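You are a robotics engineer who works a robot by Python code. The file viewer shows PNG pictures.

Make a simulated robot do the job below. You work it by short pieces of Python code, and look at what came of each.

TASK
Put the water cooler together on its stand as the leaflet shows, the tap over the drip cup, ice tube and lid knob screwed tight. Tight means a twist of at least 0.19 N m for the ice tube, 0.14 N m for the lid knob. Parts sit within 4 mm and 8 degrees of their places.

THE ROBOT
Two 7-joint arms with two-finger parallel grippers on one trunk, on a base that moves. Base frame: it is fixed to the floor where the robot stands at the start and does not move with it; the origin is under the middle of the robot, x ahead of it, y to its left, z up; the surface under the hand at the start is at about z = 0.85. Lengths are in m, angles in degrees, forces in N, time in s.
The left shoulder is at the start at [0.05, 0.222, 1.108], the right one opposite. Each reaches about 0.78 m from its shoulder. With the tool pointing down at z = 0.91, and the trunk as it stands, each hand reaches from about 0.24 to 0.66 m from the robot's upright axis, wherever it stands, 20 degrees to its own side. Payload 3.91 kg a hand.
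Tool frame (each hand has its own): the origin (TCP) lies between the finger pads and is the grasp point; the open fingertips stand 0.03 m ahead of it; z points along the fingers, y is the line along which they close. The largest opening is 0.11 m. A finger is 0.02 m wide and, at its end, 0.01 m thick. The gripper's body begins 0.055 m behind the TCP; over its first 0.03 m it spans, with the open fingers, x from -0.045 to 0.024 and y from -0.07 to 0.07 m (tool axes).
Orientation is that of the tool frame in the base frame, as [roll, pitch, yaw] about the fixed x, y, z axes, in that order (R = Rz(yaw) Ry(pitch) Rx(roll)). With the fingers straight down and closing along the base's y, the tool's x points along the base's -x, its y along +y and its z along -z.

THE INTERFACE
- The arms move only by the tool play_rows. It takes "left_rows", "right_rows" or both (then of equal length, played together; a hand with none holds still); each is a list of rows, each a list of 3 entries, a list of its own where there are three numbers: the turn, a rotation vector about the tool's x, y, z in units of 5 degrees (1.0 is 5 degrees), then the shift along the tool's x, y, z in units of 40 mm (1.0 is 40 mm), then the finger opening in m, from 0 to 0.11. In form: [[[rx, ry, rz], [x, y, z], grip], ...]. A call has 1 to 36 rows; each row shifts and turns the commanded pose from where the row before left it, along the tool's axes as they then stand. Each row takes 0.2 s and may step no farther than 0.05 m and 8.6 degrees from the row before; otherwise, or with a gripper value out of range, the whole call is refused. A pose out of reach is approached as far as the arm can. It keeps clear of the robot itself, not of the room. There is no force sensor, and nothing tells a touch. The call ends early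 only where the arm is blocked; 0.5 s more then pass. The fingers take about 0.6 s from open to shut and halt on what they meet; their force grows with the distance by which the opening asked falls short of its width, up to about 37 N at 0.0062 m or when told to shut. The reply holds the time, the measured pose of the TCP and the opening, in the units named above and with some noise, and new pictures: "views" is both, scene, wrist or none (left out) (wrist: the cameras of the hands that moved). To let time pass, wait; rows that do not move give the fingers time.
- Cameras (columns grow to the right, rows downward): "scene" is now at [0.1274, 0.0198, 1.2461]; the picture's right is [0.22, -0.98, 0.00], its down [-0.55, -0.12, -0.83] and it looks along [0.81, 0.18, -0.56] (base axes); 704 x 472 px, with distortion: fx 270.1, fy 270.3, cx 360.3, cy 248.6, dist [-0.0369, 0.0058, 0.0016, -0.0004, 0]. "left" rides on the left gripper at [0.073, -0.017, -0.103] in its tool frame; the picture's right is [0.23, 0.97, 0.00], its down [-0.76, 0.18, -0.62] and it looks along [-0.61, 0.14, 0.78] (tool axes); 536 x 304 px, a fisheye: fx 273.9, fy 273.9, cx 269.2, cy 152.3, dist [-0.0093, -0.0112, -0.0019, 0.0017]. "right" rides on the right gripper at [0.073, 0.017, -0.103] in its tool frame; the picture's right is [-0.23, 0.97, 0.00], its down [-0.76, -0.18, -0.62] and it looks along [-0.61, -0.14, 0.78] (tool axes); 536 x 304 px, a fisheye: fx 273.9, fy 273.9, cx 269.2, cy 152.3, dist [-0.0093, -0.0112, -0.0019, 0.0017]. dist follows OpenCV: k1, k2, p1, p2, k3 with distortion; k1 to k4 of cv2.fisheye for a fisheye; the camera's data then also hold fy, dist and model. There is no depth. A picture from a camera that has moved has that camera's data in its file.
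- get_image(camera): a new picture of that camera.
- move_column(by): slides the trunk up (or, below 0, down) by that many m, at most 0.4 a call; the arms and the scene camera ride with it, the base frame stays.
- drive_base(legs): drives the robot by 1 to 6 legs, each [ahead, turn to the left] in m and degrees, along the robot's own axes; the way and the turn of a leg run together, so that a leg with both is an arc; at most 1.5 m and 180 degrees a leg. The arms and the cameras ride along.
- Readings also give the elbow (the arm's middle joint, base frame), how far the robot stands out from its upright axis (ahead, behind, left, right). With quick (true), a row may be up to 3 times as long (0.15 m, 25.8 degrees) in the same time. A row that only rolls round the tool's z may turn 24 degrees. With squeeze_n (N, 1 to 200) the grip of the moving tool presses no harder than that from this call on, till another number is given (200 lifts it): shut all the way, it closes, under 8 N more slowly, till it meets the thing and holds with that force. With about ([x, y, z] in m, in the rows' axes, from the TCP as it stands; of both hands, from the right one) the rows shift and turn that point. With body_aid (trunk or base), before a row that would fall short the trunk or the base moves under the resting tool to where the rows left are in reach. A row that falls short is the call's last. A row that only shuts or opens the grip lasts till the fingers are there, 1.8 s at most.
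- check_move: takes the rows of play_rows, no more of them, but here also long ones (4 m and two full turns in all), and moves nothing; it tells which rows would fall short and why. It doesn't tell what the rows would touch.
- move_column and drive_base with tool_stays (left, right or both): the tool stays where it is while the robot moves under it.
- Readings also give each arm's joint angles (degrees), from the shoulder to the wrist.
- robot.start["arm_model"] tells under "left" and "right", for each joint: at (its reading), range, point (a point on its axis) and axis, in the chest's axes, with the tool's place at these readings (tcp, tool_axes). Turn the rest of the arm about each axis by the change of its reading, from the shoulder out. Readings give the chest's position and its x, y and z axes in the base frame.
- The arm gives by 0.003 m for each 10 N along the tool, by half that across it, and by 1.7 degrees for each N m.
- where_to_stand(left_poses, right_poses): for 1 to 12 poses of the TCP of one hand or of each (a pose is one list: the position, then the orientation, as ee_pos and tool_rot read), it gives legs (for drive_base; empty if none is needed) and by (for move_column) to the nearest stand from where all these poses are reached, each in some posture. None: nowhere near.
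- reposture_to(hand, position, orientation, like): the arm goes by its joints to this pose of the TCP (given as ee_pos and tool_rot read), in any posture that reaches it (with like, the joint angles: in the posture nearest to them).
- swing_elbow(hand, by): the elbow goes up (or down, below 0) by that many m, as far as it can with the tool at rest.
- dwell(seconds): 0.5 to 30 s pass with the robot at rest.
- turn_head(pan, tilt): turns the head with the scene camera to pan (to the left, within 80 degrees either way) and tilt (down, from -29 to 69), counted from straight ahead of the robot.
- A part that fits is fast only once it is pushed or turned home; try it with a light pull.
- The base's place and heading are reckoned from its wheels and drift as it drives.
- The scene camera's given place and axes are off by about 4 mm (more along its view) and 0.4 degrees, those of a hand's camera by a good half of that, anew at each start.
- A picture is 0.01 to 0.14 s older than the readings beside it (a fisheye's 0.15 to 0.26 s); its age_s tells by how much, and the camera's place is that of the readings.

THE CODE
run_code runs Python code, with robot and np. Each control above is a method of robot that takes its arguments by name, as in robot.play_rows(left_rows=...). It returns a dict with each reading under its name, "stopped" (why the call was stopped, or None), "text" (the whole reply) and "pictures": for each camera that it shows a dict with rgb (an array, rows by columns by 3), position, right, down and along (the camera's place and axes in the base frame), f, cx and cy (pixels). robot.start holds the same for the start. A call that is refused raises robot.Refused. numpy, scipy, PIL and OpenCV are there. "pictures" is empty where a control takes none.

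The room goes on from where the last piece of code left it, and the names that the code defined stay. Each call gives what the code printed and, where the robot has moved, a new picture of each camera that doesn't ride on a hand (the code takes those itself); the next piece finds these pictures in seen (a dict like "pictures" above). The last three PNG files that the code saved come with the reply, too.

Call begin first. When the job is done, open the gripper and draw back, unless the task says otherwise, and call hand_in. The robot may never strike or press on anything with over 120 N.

Request:
begin()

```text
The code runs in /workdir/runs/start0.
clock: 0.0
left_ee_pos: [0.4395, 0.3409, 1.1494]
left_tool_rot: [180.0, 0.0, 180.0]
left_gripper_width: 0.1101
left_joint angles: [-27.9, 134.9, 38.9, 82.1, 128.2, -96.6, 20.2]
left_elbow: [0.1645, 0.4227, 1.295]
right_ee_pos: [0.3991, -0.0612, 1.2118]
right_tool_rot: [180.0, 0.0, 180.0]
right_gripper_width: 0.11
right_joint angles: [123.3, 17.8, -79.5, 77.0, -61.0, 115.2, -111.1]
right_elbow: [0.2904, -0.2909, 1.271]
trunk travel left (down, up): [-0.35, 0.132]
robot x, y, heading: [-0.0011, 0.0019, 0.1]
stands out: [0.484, 0.293, 0.496, 0.361]
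chest position: [0.0005, -0.0008, 1.1077]
chest axes: [[1.0, 0.0, 0.0], [0.0, 1.0, 0.0], [0.0, 0.0, 1.0]]
head pan, tilt: [12.7, 34.1]
at 0 s; pictures: scene
```

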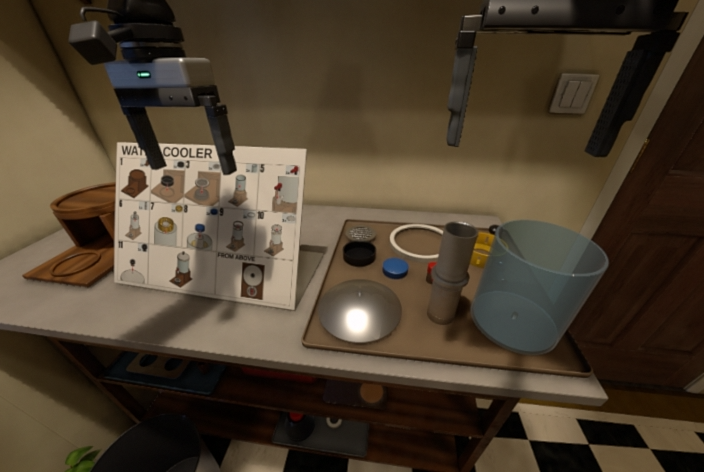

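```python
import cv2, json
from PIL import Image
print(robot.start.keys())
print({k:v for k,v in robot.start.items() if k not in('pictures','text')})
P={}
for c in ['scene','left','right']:
    r=robot.get_image(camera=c)
    p=r['pictures'][c]; P[c]=p
    print(c,{k:v for k,v in p.items() if k!='rgb'})
    Image.fromarray(p['rgb']).resize((p['rgb'].shape[1]*2,p['rgb'].shape[0]*2),Image.LANCZOS).save(f'{c}.png')
```

```text
dict_keys(['stopped', 'text', 'clock', 'left_ee_pos', 'left_tool_rot', 'left_gripper_width', 'left_joint angles', 'left_elbow', 'right_ee_pos', 'right_tool_rot', 'right_gripper_width', 'right_joint angles', 'right_elbow', 'trunk travel left (down, up)', 'robot x, y, heading', 'stands out', 'chest position', 'chest axes', 'head pan, tilt', 'pictures', 'arm_model'])
{'stopped': None, 'clock': 0.0, 'left_ee_pos': [0.4395, 0.3409, 1.1494], 'left_tool_rot': [180.0, 0.0, 180.0], 'left_gripper_width': 0.1101, 'left_joint angles': [-27.9, 134.9, 38.9, 82.1, 128.2, -96.6, 20.2], 'left_elbow': [0.1645, 0.4227, 1.295], 'right_ee_pos': [0.3991, -0.0612, 1.2118], 'right_tool_rot': [180.0, 0.0, 180.0], 'right_gripper_width': 0.11, 'right_joint angles': [123.3, 17.8, -79.5, 77.0, -61.0, 115.2, -111.1], 'right_elbow': [0.2904, -0.2909, 1.271], 'trunk travel left (down, up)': [-0.35, 0.132], 'robot x, y, heading': [-0.0011, 0.0019, 0.1], 'stands out': [0.484, 0.293, 0.496, 0.361], 'chest position': [0.0005, -0.0008, 1.1077], 'chest axes': [[1.0, 0.0, 0.0], [0.0, 1.0, 0.0], [0.0, 0.0, 1.0]], 'head pan, tilt': [12.7, 34.1], 'arm_model': {'left': {'at': [-27.89, 134.92, 38.9, 82.14, 128.18, -96.55, 20.15], 'range': [[-66.0, 170.0], [-23.0, 147.0], [-147.0, 147.0], [2.0, 144.0], [-164.0, 164.0], [-115.0, 115.0], [-172.0, 172.0]], 'point': [[0.05, 0.1578, 0.0], [0.05, 0.2222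, 0.0], [0.0795, 0.2855, 0.0557], [0.1662, 0.4241, 0.1863], [0.2562, 0.4078, 0.2091], [0.4389, 0.3408, 0.2314], [0.4389, 0.3408, 0.1764]], 'axis': [[0.0, -1.0, 0.0], [0.8839, 0.0, -0.4678], [-0.3303, -0.7082, -0.6241], [0.2972, 0.5495, -0.7808], [-0.9326, 0.3423, -0.1141], [-0.3445, -0.9388, -0.0002], [-0.0001, -0.0002, 1.0]], 'slides': [False, False, False, False, False, False, False], 'tcp': [0.4389, 0.3408, 0.0414], 'tool_axes': [[-1.0, 0.0, -0.0001], [0.0, 1.0, 0.0002], [0.0001, 0.0002, -1.0]]}, 'right': {'at': [123.29, 17.77, -79.55, 77.02, -61.03, 115.16, -111.13], 'range': [[-66.0, 170.0], [-23.0, 147.0], [-147.0, 147.0], [2.0, 144.0], [-164.0, 164.0], [-115.0, 115.0], [-172.0, 172.0]], 'point': [[0.05, -0.1578, 0.0], [0.05, -0.2222, 0.0], [0.1211, -0.2495, 0.0467], [0.2899, -0.2943, 0.1619], [0.3348, -0.2267, 0.2099], [0.3987, -0.0614, 0.2932], [0.3987, -0.0614, 0.2382]], 'axis': [[0.0, -1.0, 0.0], [0.5488, 0.0, -0.8359], [0.7961, -0.3051, 0.5227], [-0.586, -0.1728, 0.7917], [0.3262, 0.844, 0.4257], [-0.9328, 0.3605, 0.0], [0.0002, 0.0005, -1.0]], 'slides': [False, False, False, False, False, False, False], 'tcp': [0.3987, -0.0613, 0.1032], 'tool_axes': [[-1.0, 0.0001, -0.0002], [0.0001, 1.0, 0.0005], [0.0002, 0.0005, -1.0]]}}}
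scene {'position': array([0.1274, 0.0198, 1.2461]), 'right': array([ 0.2202, -0.9755,  0.    ]), 'down': array([-0.5467, -0.1234, -0.8282]), 'along': array([ 0.8079,  0.1824, -0.5604]), 'f': 270.1, 'cx': 360.3, 'cy': 248.6, 'fy': 270.3, 'dist': array([-0.0369,  0.0058,  0.0016, -0.0004,  0.    ]), 'model': 'radial', 'age_s': 0.034}
left {'position': array([0.3653, 0.3242, 1.2517]), 'right': array([-2.243e-01,  9.745e-01,  3.000e-04]), 'down': array([0.7619, 0.1751, 0.6236]), 'along': array([ 0.6077,  0.1401, -0.7818]), 'f': 273.9, 'cx': 269.2, 'cy': 152.3, 'fy': 273.9, 'dist': array([-0.0093, -0.0112, -0.0019,  0.0017]), 'model': 'fisheye', 'age_s': 0.222}
right {'position': array([ 0.3261, -0.0453,  1.3148]), 'right': array([ 2.275e-01,  9.738e-01, -7.000e-04]), 'down': array([ 0.7615, -0.1775,  0.6235]), 'along': array([ 0.607 , -0.1423, -0.7818]), 'f': 273.9, 'cx': 269.2, 'cy': 152.3, 'fy': 273.9, 'dist': array([-0.0093, -0.0112, -0.0019,  0.0017]), 'model': 'fisheye', 'age_s': 0.196}
at 0 s; pictures: scene.png, left.png, right.png
```

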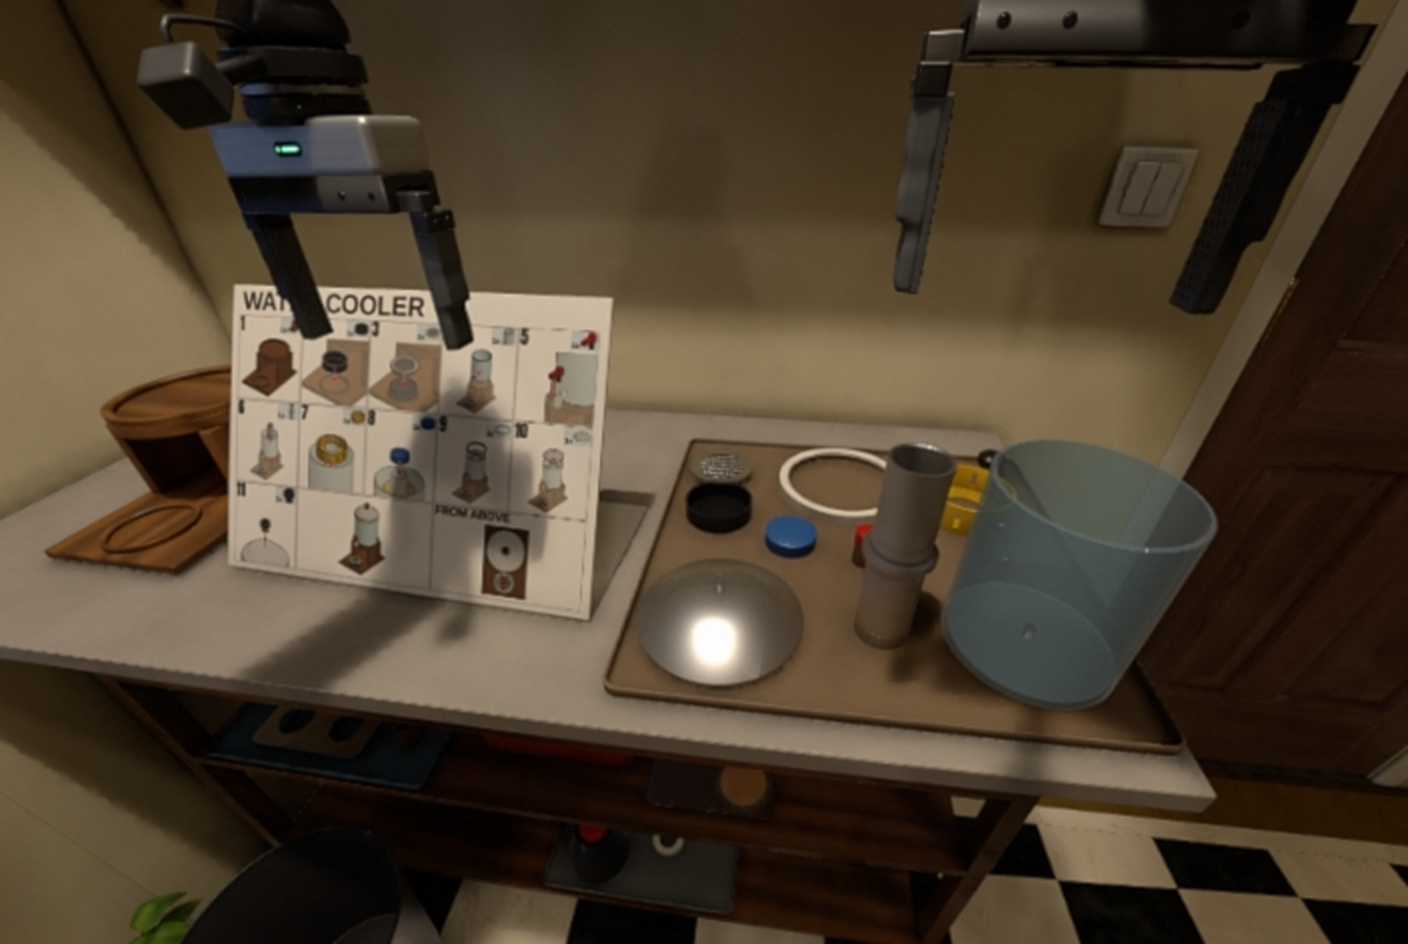

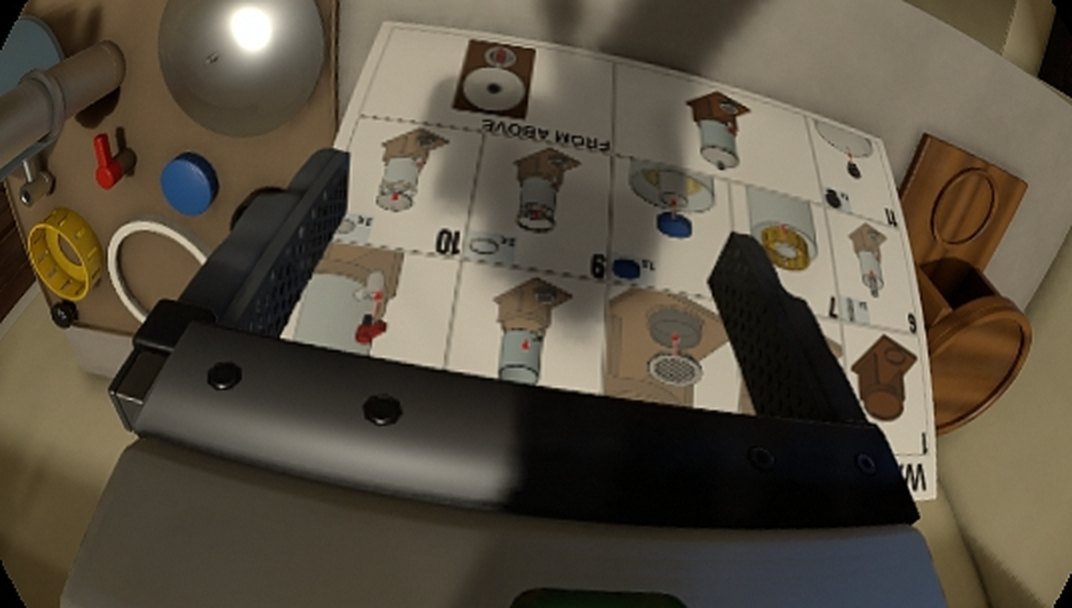

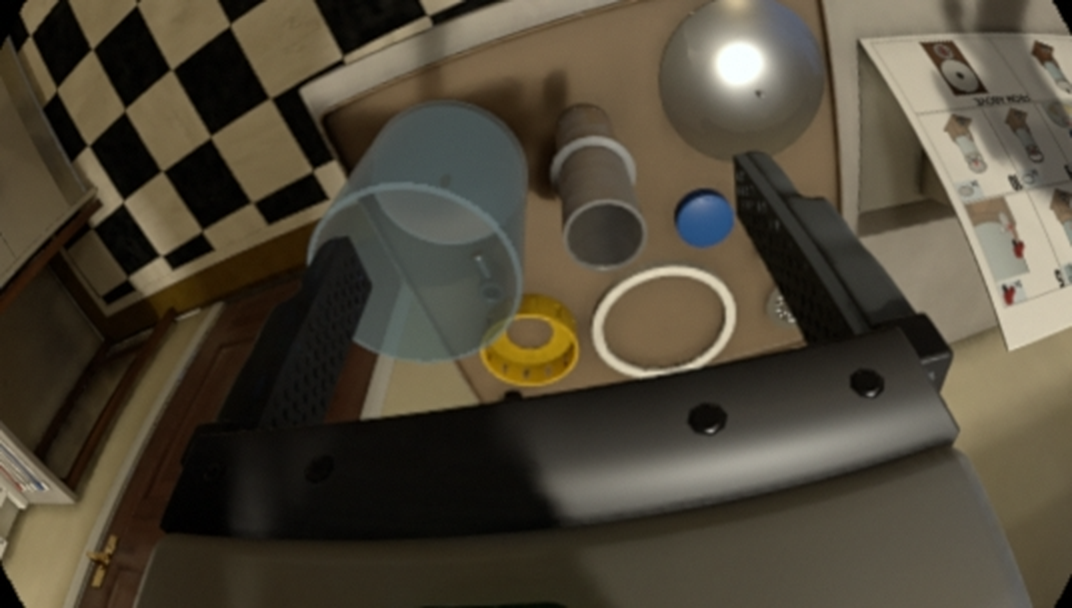

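```python
from scipy.spatial.transform import Rotation as Rot, Slerp
import pickle, time
S={}   # last readings
def upd(r):
    for k,v in r.items():
        if k not in ('pictures','text'): S[k]=v
    return r
upd(robot.start)
def rpy2R(a): return Rot.from_euler('xyz',a,degrees=True).as_matrix()
def R2rpy(R): return Rot.from_matrix(R).as_euler('xyz',degrees=True)
def pose(h): return np.array(S[h+'_ee_pos']), rpy2R(S[h+'_tool_rot'])
def Rz(a): return Rot.from_euler('z',a,degrees=True).as_matrix()
def Ry(a): return Rot.from_euler('y',a,degrees=True).as_matrix()
def Rx(a): return Rot.from_euler('x',a,degrees=True).as_matrix()
DOWN=rpy2R([180,0,180])
def camR(p): 
    M=np.array([p['right'],p['down'],p['along']]).T
    u,s,vt=np.linalg.svd(M); return u@vt
def Kof(p): return np.array([[p['f'],0,p['cx']],[0,p.get('fy',p['f']),p['cy']],[0,0,1.]])
def ray(p,uv):
    uv=np.array(uv,float).reshape(-1,1,2)
    if p['model']=='fisheye':
        x=(uv[:,0,0]-p['cx'])/p['f']; y=(uv[:,0,1]-p['cy'])/p['fy']
        td=np.hypot(x,y)+1e-12; th=td.copy(); k=p['dist']
        for _ in range(20): th=td/(1+k[0]*th**2+k[1]*th**4+k[2]*th**6+k[3]*th**8)
        d=np.c_[x/td*np.sin(th),y/td*np.sin(th),np.cos(th)]
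    else:
        n=cv2.undistortPointsIter(uv,Kof(p),np.array(p['dist']),None,None,(3,50,1e-9)).reshape(-1,2)
        d=np.c_[n,np.ones(len(n))]; d/=np.linalg.norm(d,axis=1)[:,None]
    d=d@camR(p).T
    return d[0] if len(d)==1 else d
def proj(p,X):
    X=np.array(X,float).reshape(-1,3); c=(X-p['position'])@camR(p); k=p['dist']
    if p['model']=='fisheye':
        r=np.hypot(c[:,0],c[:,1])+1e-12; th=np.arctan2(r,c[:,2])
        td=th*(1+k[0]*th**2+k[1]*th**4+k[2]*th**6+k[3]*th**8)
        uv=np.c_[p['f']*td*c[:,0]/r+p['cx'],p['fy']*td*c[:,1]/r+p['cy']]
    else:
        x=c[:,0]/c[:,2]; y=c[:,1]/c[:,2]; r2=x*x+y*y
        g=1+k[0]*r2+k[1]*r2**2+k[4]*r2**3
        xd=x*g+2*k[2]*x*y+k[3]*(r2+2*x*x); yd=y*g+k[2]*(r2+2*y*y)+2*k[3]*x*y
        uv=np.c_[p['f']*xd+p['cx'],p['fy']*yd+p['cy']]
    return uv[0] if len(uv)==1 else uv
def onz(p,uv,z):
    d=ray(p,uv); o=np.array(p['position'])
    if d.ndim==1: return o+d*(z-o[2])/d[2]
    return o+d*((z-o[2])/d[:,2])[:,None]
def tri(obs):
    A=np.zeros((3,3));b=np.zeros(3)
    for p,uv in obs:
        d=ray(p,uv);M=np.eye(3)-np.outer(d,d);A+=M;b+=M@p['position']
    X=np.linalg.solve(A,b)
    return X,[np.round(proj(p,X)-uv,1) for p,uv in obs]
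IM={}
def snap(c,name=None):
    r=robot.get_image(camera=c); upd(r); p=r['pictures'][c]
    p['S']=dict(S)
    if name: IM[name]=p
    return p
def show(p,fn,box=None,s=2,grid=0,rot=False,gamma=1.0,marks=None):
    a=p['rgb'] if isinstance(p,dict) else p
    if gamma!=1: a=(255*(a/255.)**gamma).astype(np.uint8)
    x0,y0,x1,y1=box if box else (0,0,a.shape[1],a.shape[0])
    x0=max(0,int(x0));y0=max(0,int(y0));x1=min(a.shape[1],int(x1));y1=min(a.shape[0],int(y1))
    b=cv2.resize(np.ascontiguousarray(a[y0:y1,x0:x1]),None,fx=s,fy=s,interpolation=cv2.INTER_CUBIC)
    T=lambda u,v:(int(round((u-x0+.5)*s-.5)),int(round((v-y0+.5)*s-.5)))
    if marks is not None:
        for m in marks:
            pts,col=m
            for u,v in np.array(pts).reshape(-1,2):
                if np.isfinite(u) and abs(u)<5000 and abs(v)<5000: cv2.circle(b,T(u,v),1,col,-1)
    if grid:
        for u in range((x0//grid+1)*grid,x1,grid):
            X=T(u,0)[0]; cv2.line(b,(X,0),(X,8),(0,255,255),1); cv2.putText(b,str(u),(X-12,20),0,0.4,(0,255,255),1)
            for v in range((y0//grid+1)*grid,y1,grid): cv2.drawMarker(b,T(u,v),(0,255,255),cv2.MARKER_CROSS,5,1)
        for v in range((y0//grid+1)*grid,y1,grid):
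            Y=T(0,v)[1]; cv2.line(b,(0,Y),(8,Y),(0,255,255),1); cv2.putText(b,str(v),(10,Y+4),0,0.4,(0,255,255),1)
    if rot: b=b[::-1,::-1]
    if fn: Image.fromarray(np.ascontiguousarray(b)).save(fn)
    return b
np.set_printoptions(precision=4,suppress=True,linewidth=150)
p=P['scene']
for n,uv in dict(leafL=(115,283),leafR=(294,309),trayFL=(304,345),trayFR=(592,375),trayBL=(346,220),tabFR=(607,399),tabBR=(498,217),standFL=(24,276),standFR=(88,286),lid=(360,315),cup=(359,256),grate=(360,235),blue=(395,270),gasket=(420,242),tube=(442,313),jar=(514,320),yellow=(482,252)).items():
    print(n,onz(p,uv,0.85))
print(tri([(P['scene'],(306,149)),(P['right'],(505,174))]))
print(tri([(P['scene'],(294,309)),(P['right'],(431,20)),(P['left'],(192,11))]))
print(tri([(P['scene'],(115,283)),(P['left'],(440,69))]))
print(tri([(P['scene'],(117,143)),(P['left'],(468,249))]))
```

```text
leafL [0.4429 0.6586 0.85  ]
leafR [0.4626 0.2295 0.85  ]
trayFL [0.389  0.1781 0.85  ]
trayFR [ 0.4332 -0.2862  0.85  ]
trayBL [0.8431 0.2269 0.85  ]
tabFR [ 0.3958 -0.2908  0.85  ]
tabBR [ 0.9726 -0.2422  0.85  ]
standFL [0.4123 0.9031 0.85  ]
standFR [0.4206 0.7104 0.85  ]
lid [0.4764 0.0992 0.85  ]
cup [0.6653 0.1446 0.85  ]
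grate [0.7651 0.1646 0.85  ]
blue [0.6291 0.0497 0.85  ]
gasket [ 0.7655 -0.0027  0.85  ]
tube [ 0.516  -0.0552  0.85  ]
jar [ 0.5272 -0.1897  0.85  ]
yellow [ 0.7529 -0.1622  0.85  ]
(array([0.5789, 0.2184, 1.1277]), [array([0.2, 0.2]), array([0.2, 0.1])])
(array([0.4477, 0.2265, 0.8611]), [array([-2.6,  1.9]), array([-0.1,  0.4]), array([-2.9,  2.1])])
(array([0.4262, 0.629 , 0.8698]), [array([-1.2,  0.1]), array([-1. ,  0.4])])
(array([0.5491, 0.6053, 1.1313]), [array([-1. , -0.1]), array([-1.1,  0.3])])
at 0 s; pictures: none, as the robot has not moved
```

```python
CMD={h:pose(h) for h in('left','right')}
GR={'left':0.11,'right':0.11}
def sync(h=None):
    for k in ([h] if h else ['left','right']): CMD[k]=pose(k)
def mkrows(p0,R0,wps,g,step=0.04,astep=8.0):
    rows=[];p,R=np.array(p0),np.array(R0)
    for w in wps:
        p1=np.array(w[0],float);R1=w[1] if w[1] is not None else R
        g1=w[2] if len(w)>2 and w[2] is not None else g
        rv=Rot.from_matrix(R.T@R1).as_rotvec(degrees=True)
        n=max(1,int(np.ceil(max(np.linalg.norm(p1-p)/step,np.linalg.norm(rv)/astep)-1e-9)))
        dR=Rot.from_rotvec(rv/n,degrees=True).as_matrix();dp=(p1-p)/n
        for i in range(n):
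            rows.append([(rv/n/5).tolist(),(R.T@dp/0.04).tolist(),float(g+(g1-g)*(i+1)/n)])
            R=R@dR;p=p+dp
        g=g1
    return rows,p,R,g
def rep(h):
    p,R=pose(h);e=Rot.from_matrix(R@CMD[h][1].T).as_rotvec(degrees=True)
    print(h,'pos',p,'rpy',S[h+'_tool_rot'],'w',S[h+'_gripper_width'],'err mm',np.round((p-CMD[h][0])*1000,1),'deg',np.round(e,1),'J',S[h+'_joint angles'])
def path(h,wps,step=0.04,astep=8.0,quiet=False,**kw):
    rows,p,R,g=mkrows(*CMD[h],wps,GR[h],step,astep)
    for i in range(0,len(rows),36):
        r=upd(robot.play_rows(**{h+'_rows':rows[i:i+36]},**kw))
        if r['stopped']:
            print('STOPPED',r['stopped']);print(r['text'][:600]);sync(h);rep(h);return False
    CMD[h]=(p,R);GR[h]=g
    if not quiet: rep(h)
    return True
def go(h,p=None,R=None,g=None,**kw):
    return path(h,[(CMD[h][0] if p is None else p,R,g)],**kw)
def rel(h,d,**kw): return go(h,CMD[h][0]+np.array(d,float),**kw)
def chk(h,wps):
    rows,p,R,g=mkrows(*CMD[h],wps,GR[h],10,90)
    r=robot.check_move(**{h+'_rows':rows});print(r['text'][:900]);return r
def grip(h,g,n=1,**kw):
    r=upd(robot.play_rows(**{h+'_rows':[[[0,0,0],[0,0,0],g]]*n},**kw));GR[h]=g
    if r['stopped']: print('STOPPED',r['stopped'])
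    print('grip',h,S[h+'_gripper_width'])
    return S[h+'_gripper_width']
Rl=Ry(-40)@DOWN
def leafpt(y,s): # s: 0 bottom..1 top
    return np.array([0.4477+(y-0.2265)*(-0.06)+s*0.131,y,0.863+s*0.266])
nL=np.array([-0.9,-0.05,0.43])
def leafview(y,s,d=0.21):
    C=leafpt(y,s)+d*nL
    return C-Rl@np.array([0.073,-0.017,-0.103])
for y,s in[(0.5,0.7),(0.33,0.7),(0.33,0.35),(0.5,0.35)]: print(leafview(y,s))
chk('left',[(leafview(0.5,0.72),Rl),(leafview(0.31,0.72),Rl),(leafview(0.31,0.35),Rl),(leafview(0.5,0.35),Rl)])
```

```text
[0.4561 0.5065 1.1075]
[0.4663 0.3365 1.1075]
[0.4205 0.3365 1.0144]
[0.4103 0.5065 1.0144]
every row is in reach
at 0 s; pictures: scene
```

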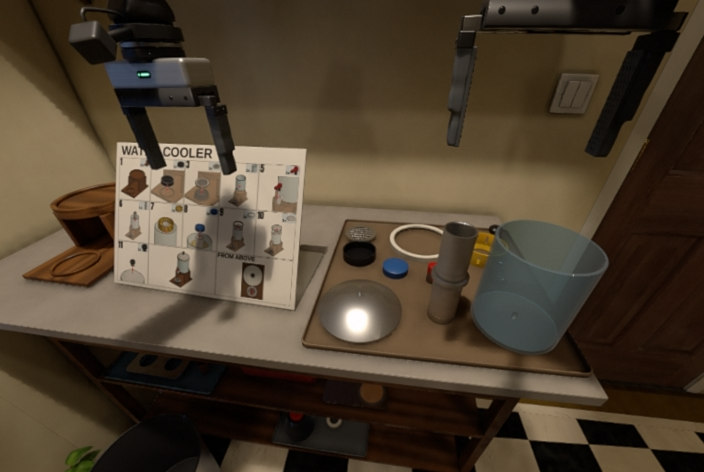

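```python
go('left',leafview(0.31,0.78),Rl)
robot.dwell(seconds=0.5)
p=snap('left','L1');show(p,'a.png',s=3,rot=True,box=(0,0,536,220))
go('left',leafview(0.5,0.78),Rl)
robot.dwell(seconds=0.5)
p=snap('left','L2');show(p,'b.png',s=3,rot=True,box=(0,0,536,220))
```

```text
left pos [0.478  0.3177 1.129 ] rpy [179.8, 39.9, -179.9] w 0.1101 err mm [0.  1.2 0.2] deg [0.2 0.1 0.2] J [-17.0, 121.0, 34.1, 112.0, 96.3, -59.8, 43.3]
left pos [0.4671 0.5057 1.1288] rpy [-179.9, 39.8, -180.0] w 0.1101 err mm [ 0.5 -0.8 -0. ] deg [-0.1  0.2 -0.1] J [-6.8, 100.8, 27.7, 90.3, 97.9, -70.7, 5.6]
at 4 s; pictures: scene, a.png, b.png
```

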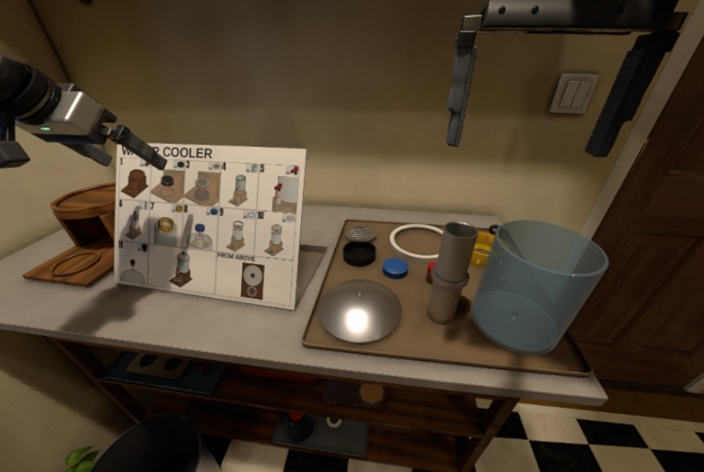

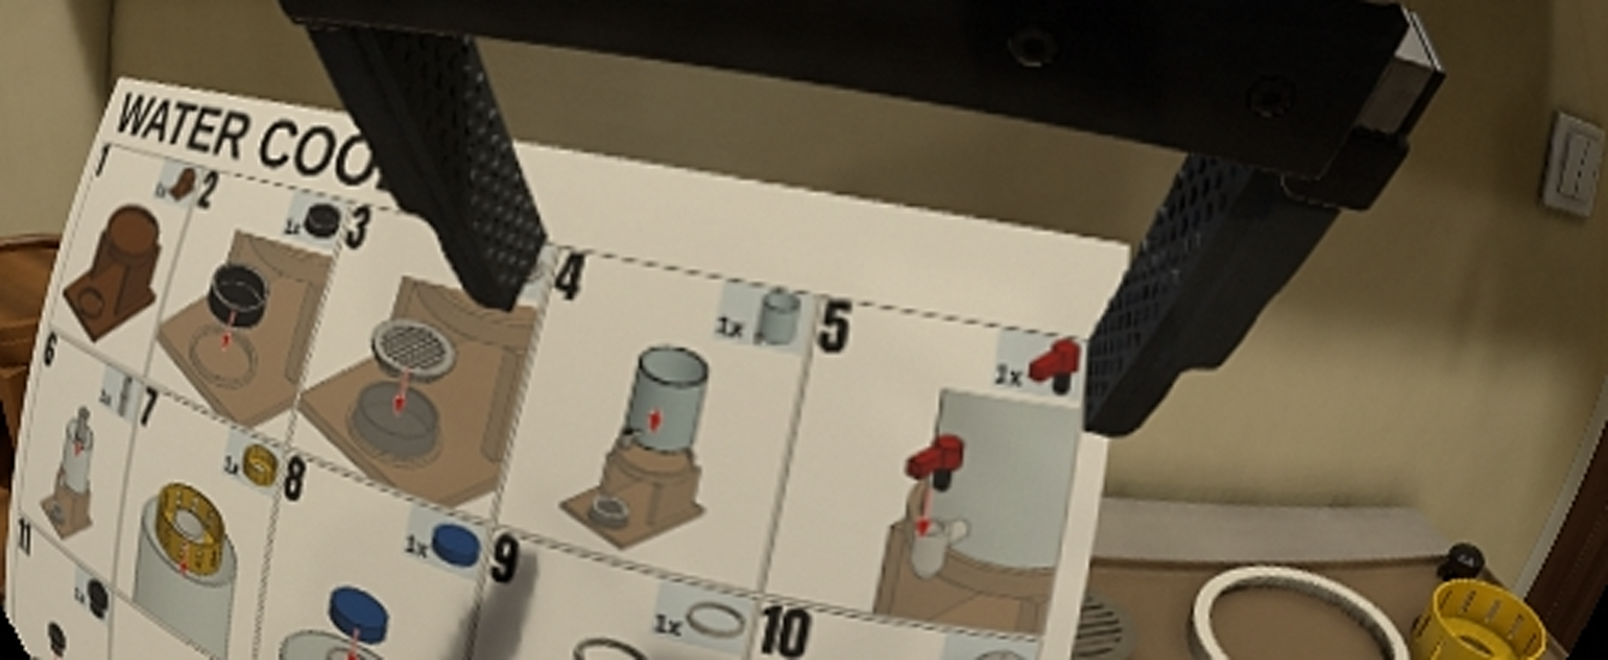

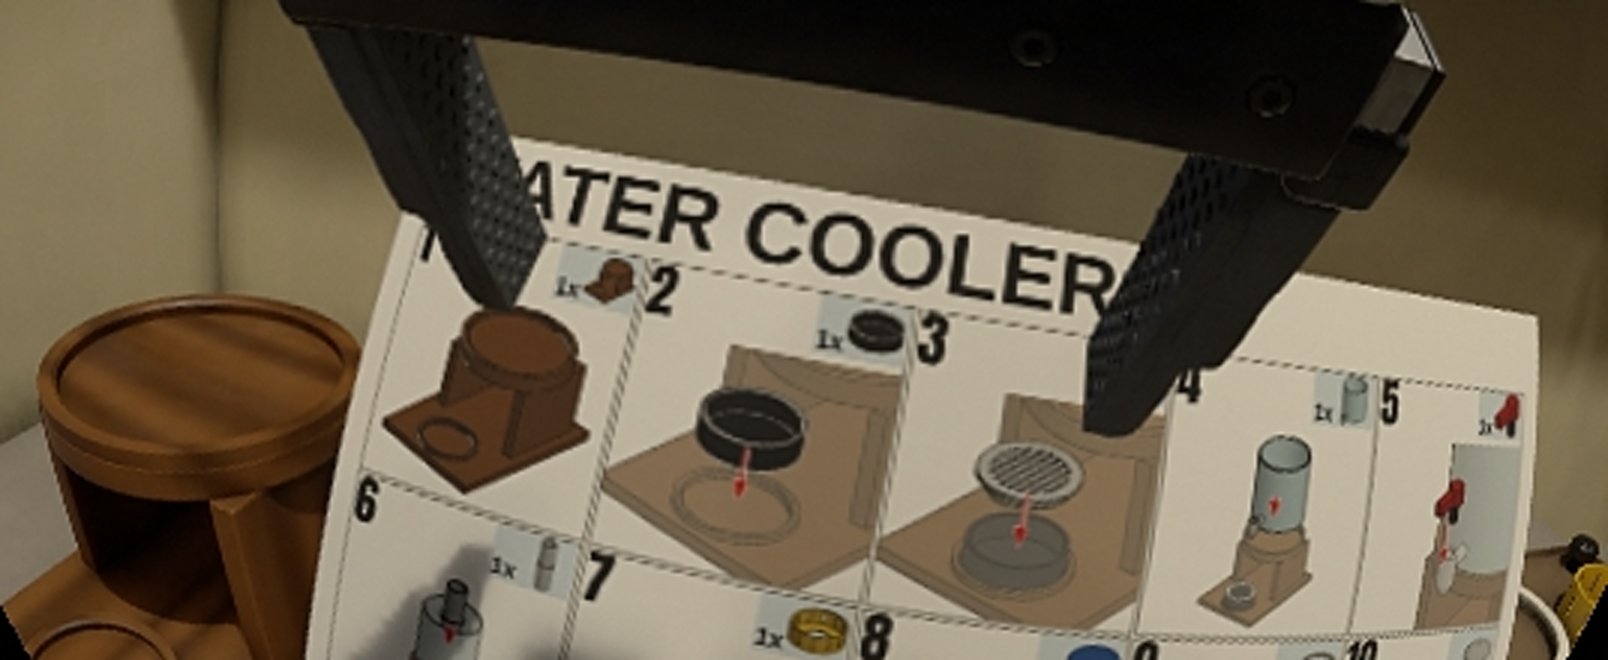

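```python
go('left',leafview(0.52,0.42,0.2),Rl)
robot.dwell(seconds=0.5)
p=snap('left','L3');show(p,'a.png',s=3,rot=True,box=(0,0,536,220),gamma=0.8)
go('left',leafview(0.32,0.42,0.2),Rl)
robot.dwell(seconds=0.5)
p=snap('left','L4');show(p,'b.png',s=3,rot=True,box=(0,0,536,220),gamma=0.8)
go('left',leafview(0.42,0.2,0.2),Rl)
robot.dwell(seconds=0.5)
p=snap('left','L5');show(p,'c.png',s=3,rot=True,box=(0,0,536,220),gamma=0.8)
```

```text
left pos [0.4264 0.5264 1.0277] rpy [-179.9, 40.0, -180.0] w 0.1101 err mm [-0.8 -0.6 -1. ] deg [-0.1  0.  -0.1] J [-5.7, 72.0, 36.6, 101.3, 75.5, -82.4, 0.4]
left pos [0.4376 0.3256 1.0295] rpy [179.9, 39.8, -179.9] w 0.1101 err mm [-1.6 -1.4  0.8] deg [0.1 0.2 0.2] J [-12.6, 108.1, 20.1, 127.5, 77.3, -56.9, 52.7]
left pos [0.402  0.4273 0.9693] rpy [180.0, 39.8, -179.8] w 0.1101 err mm [-2.4  0.3 -0.9] deg [-0.   0.2  0.2] J [-14.6, 62.9, 34.8, 124.3, 64.2, -80.9, 16.9]
at 9 s; pictures: scene, a.png, b.png, c.png
```

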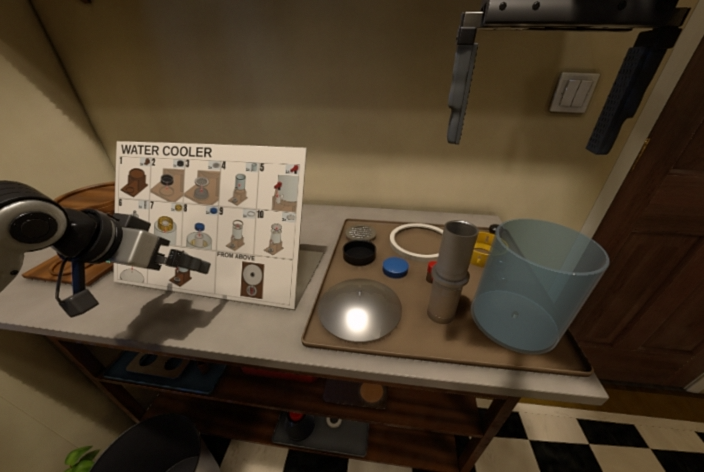

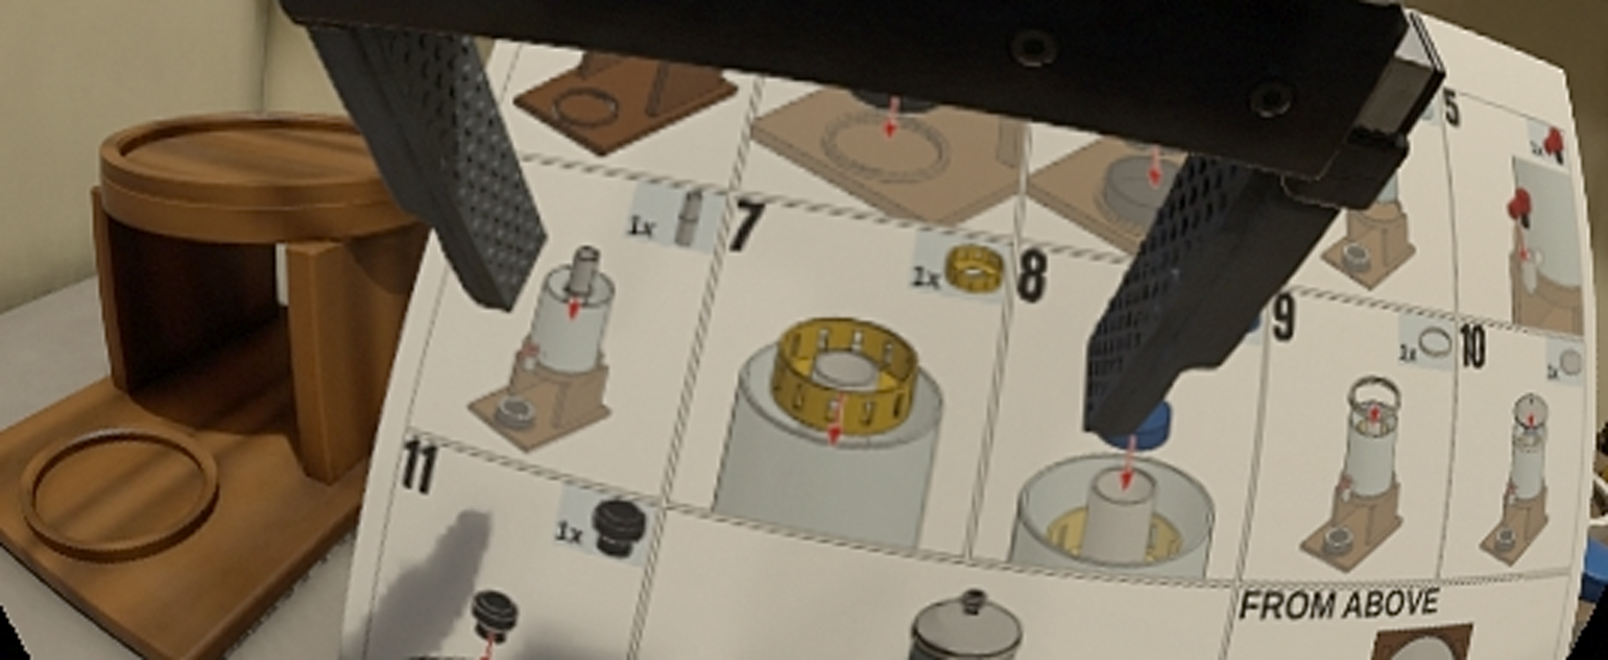

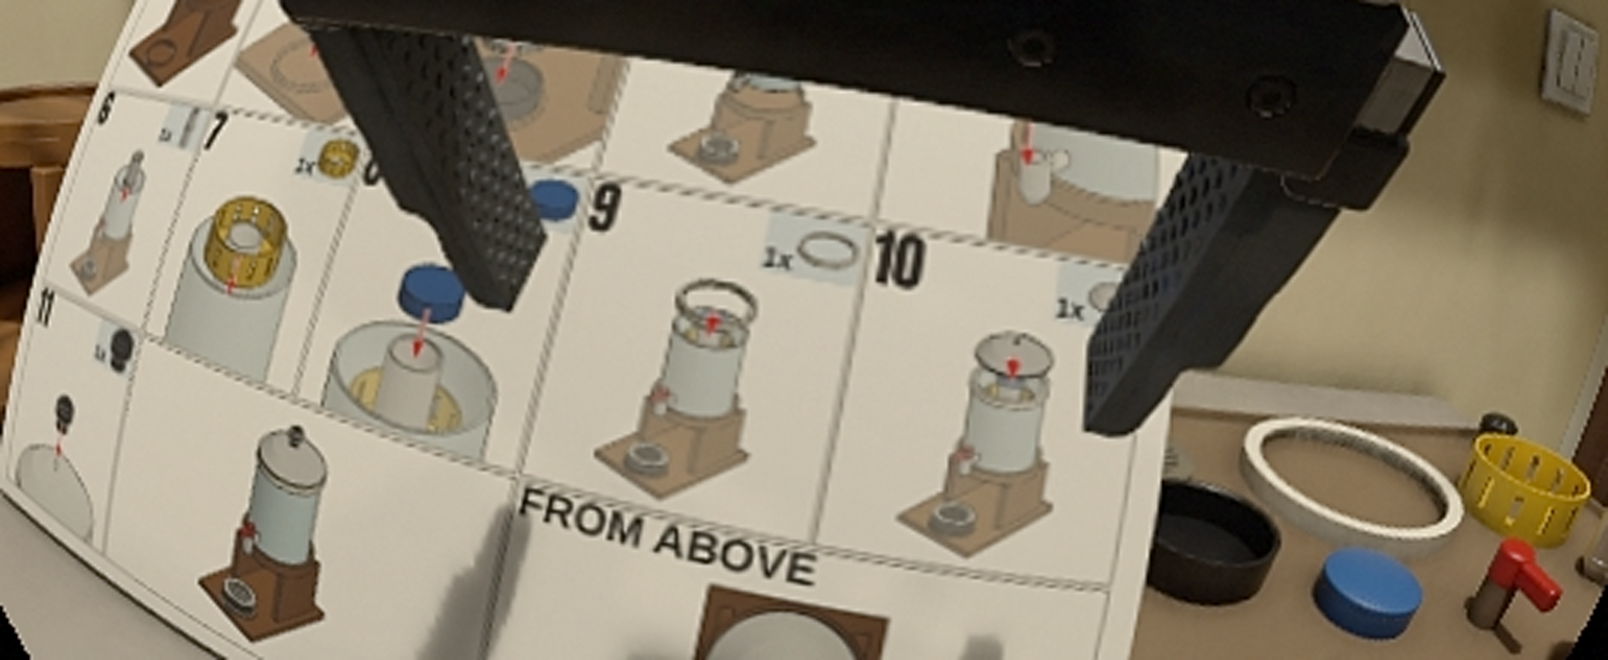

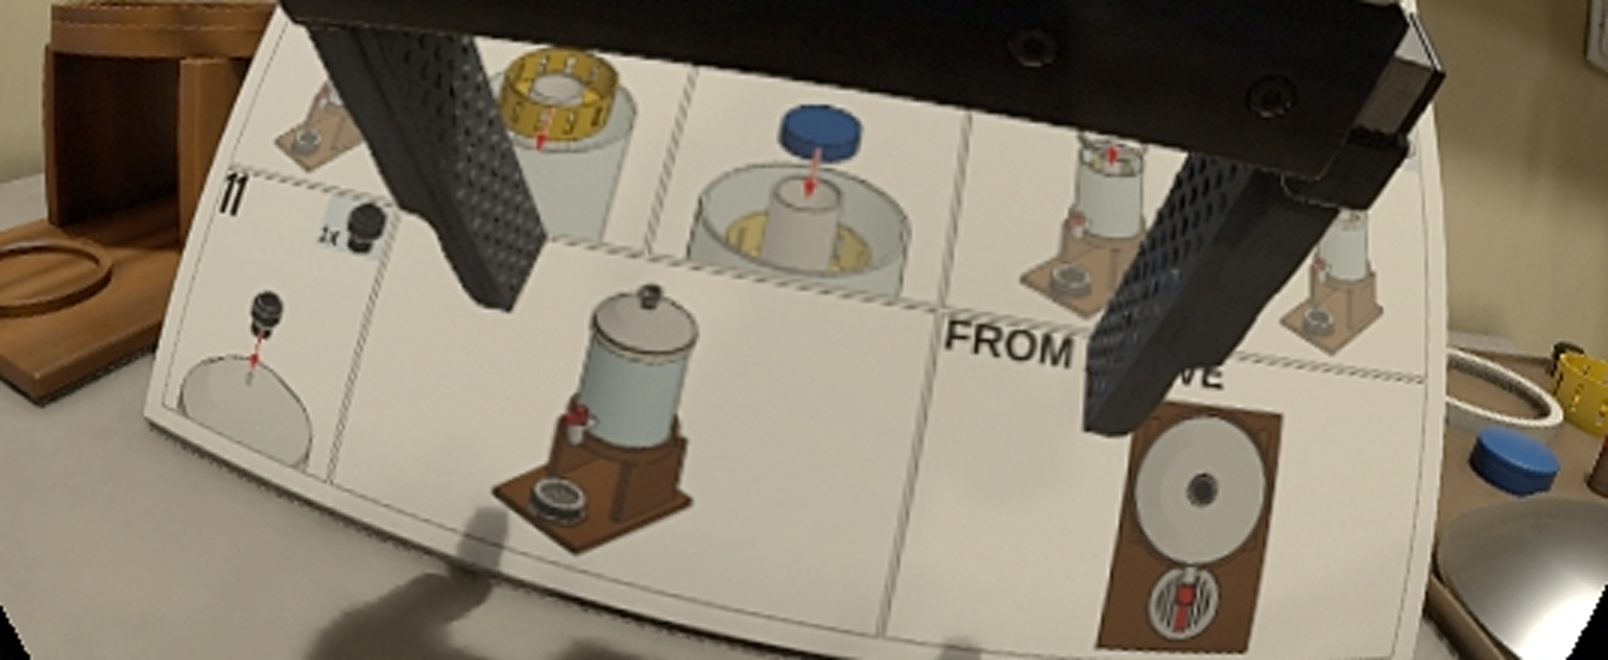

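```python
go('left',leafview(0.32,0.2,0.19),Rl)
robot.dwell(seconds=0.5)
p=snap('left','L6');show(p,'a.png',s=6,rot=True,box=(160,0,380,170),gamma=0.8)
a=show(IM['L1'],None,s=8,rot=True,box=(170,0,350,130))
Image.fromarray(np.ascontiguousarray(a)).save('b.png')
a=show(IM['L3'],None,s=8,rot=True,box=(210,40,390,170))
Image.fromarray(np.ascontiguousarray(a)).save('c.png')
```

```text
left pos [0.419  0.3302 0.9675] rpy [179.9, 39.8, -179.8] w 0.1101 err mm [-0.4  2.7  1.6] deg [0.1 0.2 0.3] J [12.7, 75.8, -4.4, 133.5, 57.8, -76.9, 44.5]
at 11 s; pictures: scene, a.png, b.png, c.png
```

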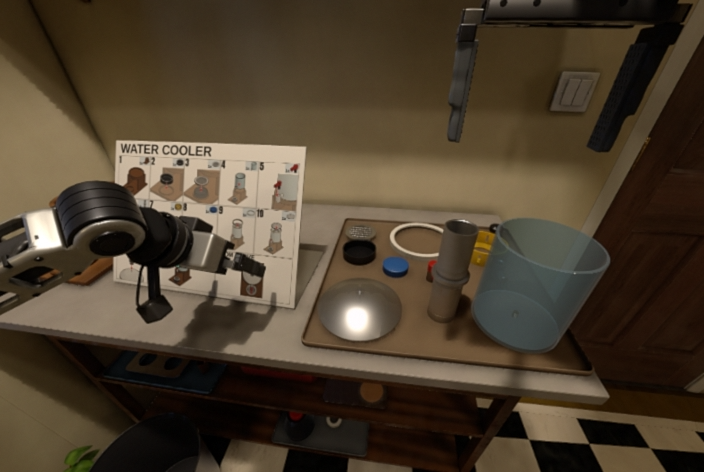

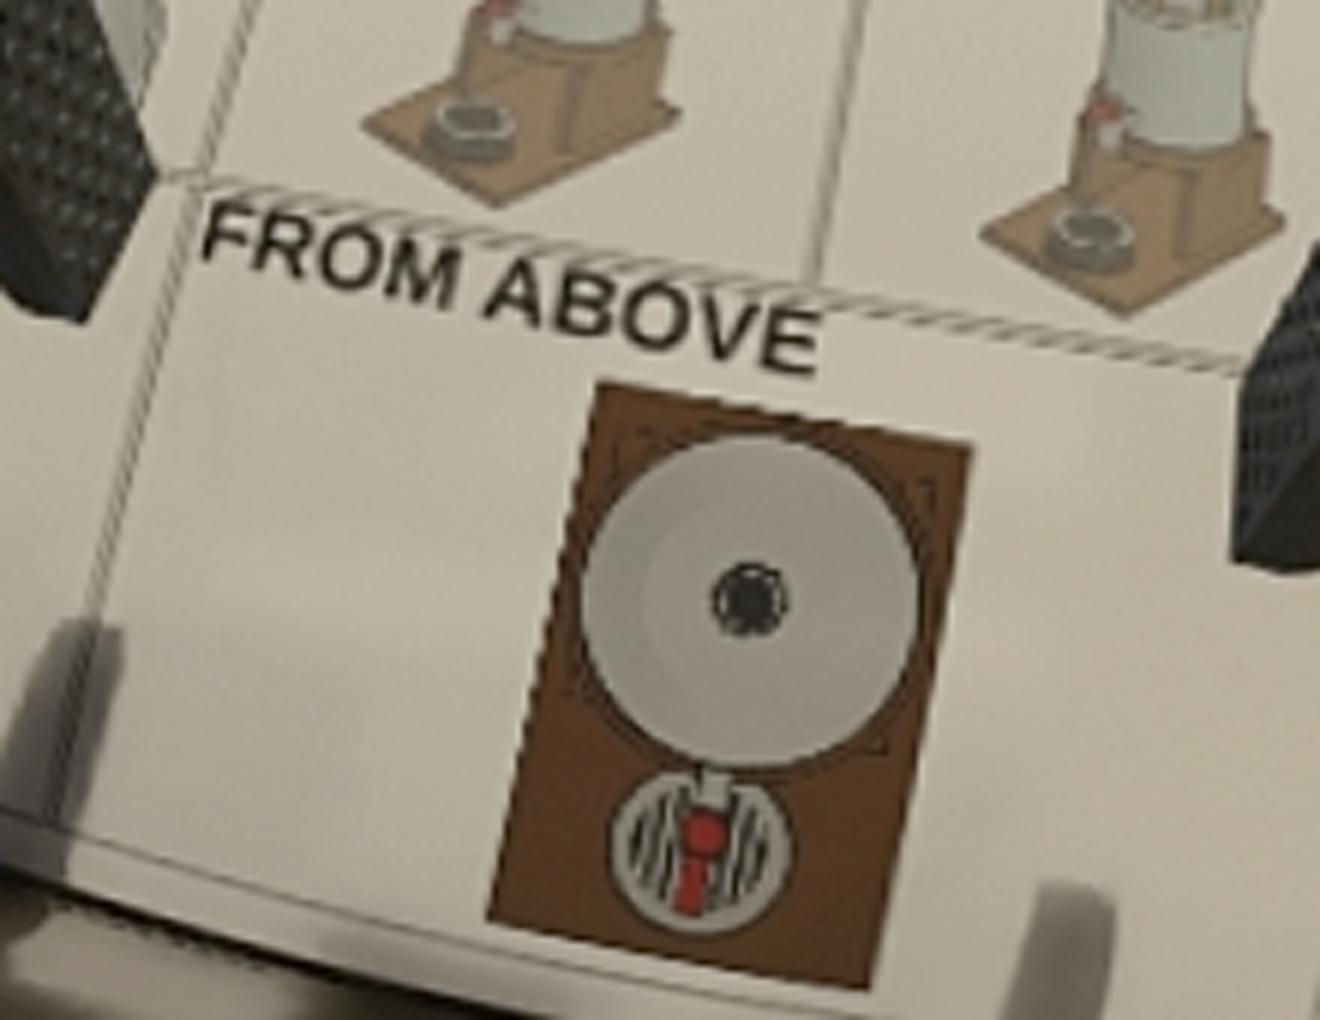

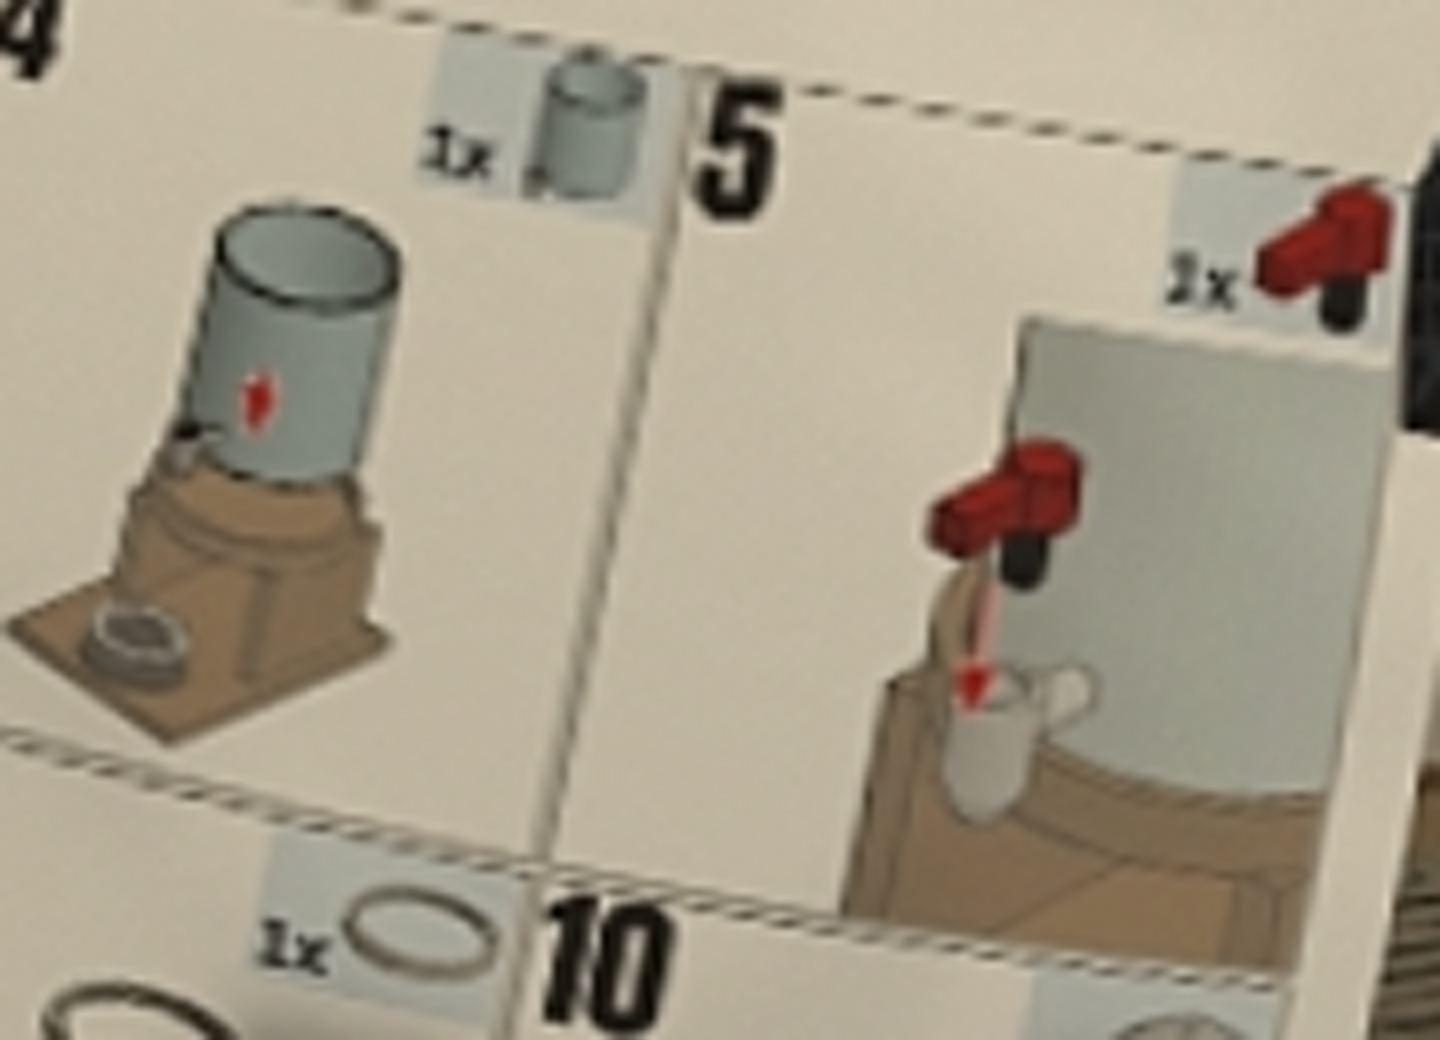

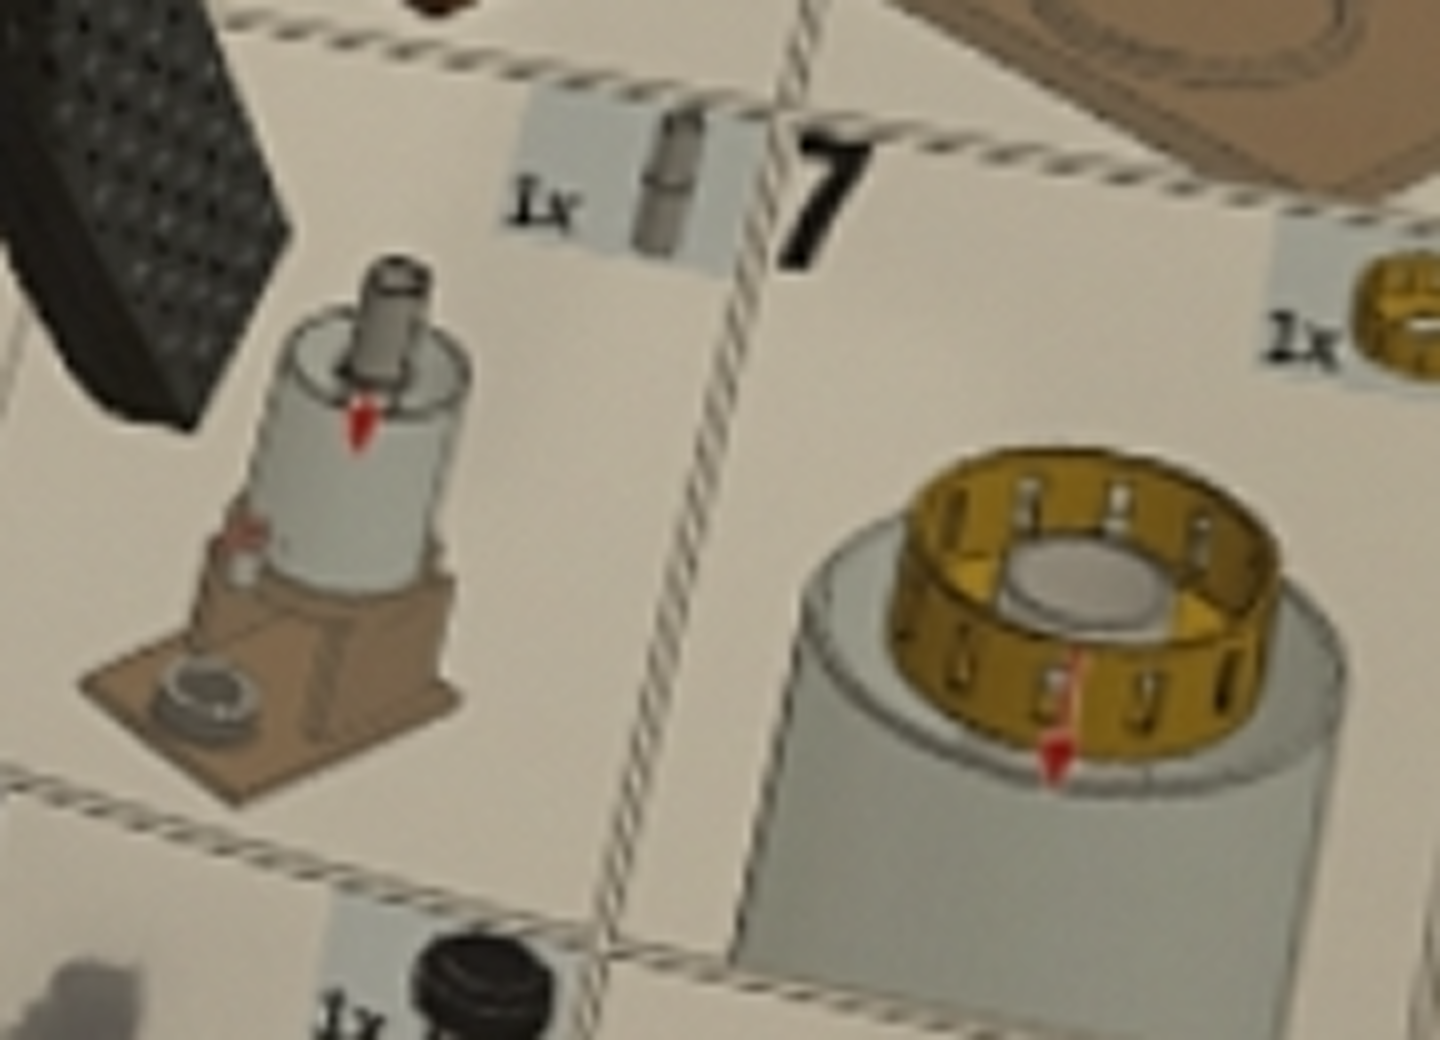

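```python
path('left',[([0.38,0.33,1.05],Rl),([0.36,0.33,1.2],DOWN)])
r=upd(robot.turn_head(pan=55,tilt=45));IM['H1']=r['pictures']['scene'];show(IM['H1'],'a.png',s=2,gamma=0.7,grid=50)
r=upd(robot.turn_head(pan=10,tilt=68));IM['H2']=r['pictures']['scene'];show(IM['H2'],'b.png',s=2,gamma=0.7,grid=50)
r=upd(robot.turn_head(pan=80,tilt=55));IM['H3']=r['pictures']['scene'];show(IM['H3'],'c.png',s=2,gamma=0.7,grid=50)
r=upd(robot.turn_head(pan=-70,tilt=50));IM['H4']=r['pictures']['scene']
```

```text
left pos [0.3582 0.3299 1.2008] rpy [180.0, 0.1, 180.0] w 0.1101 err mm [-1.8 -0.1  0.8] deg [-0.  -0.1  0. ] J [-8.5, 133.9, 31.7, 92.5, 135.5, -102.6, 24.0]
at 21 s; pictures: scene, a.png, b.png, c.png
```

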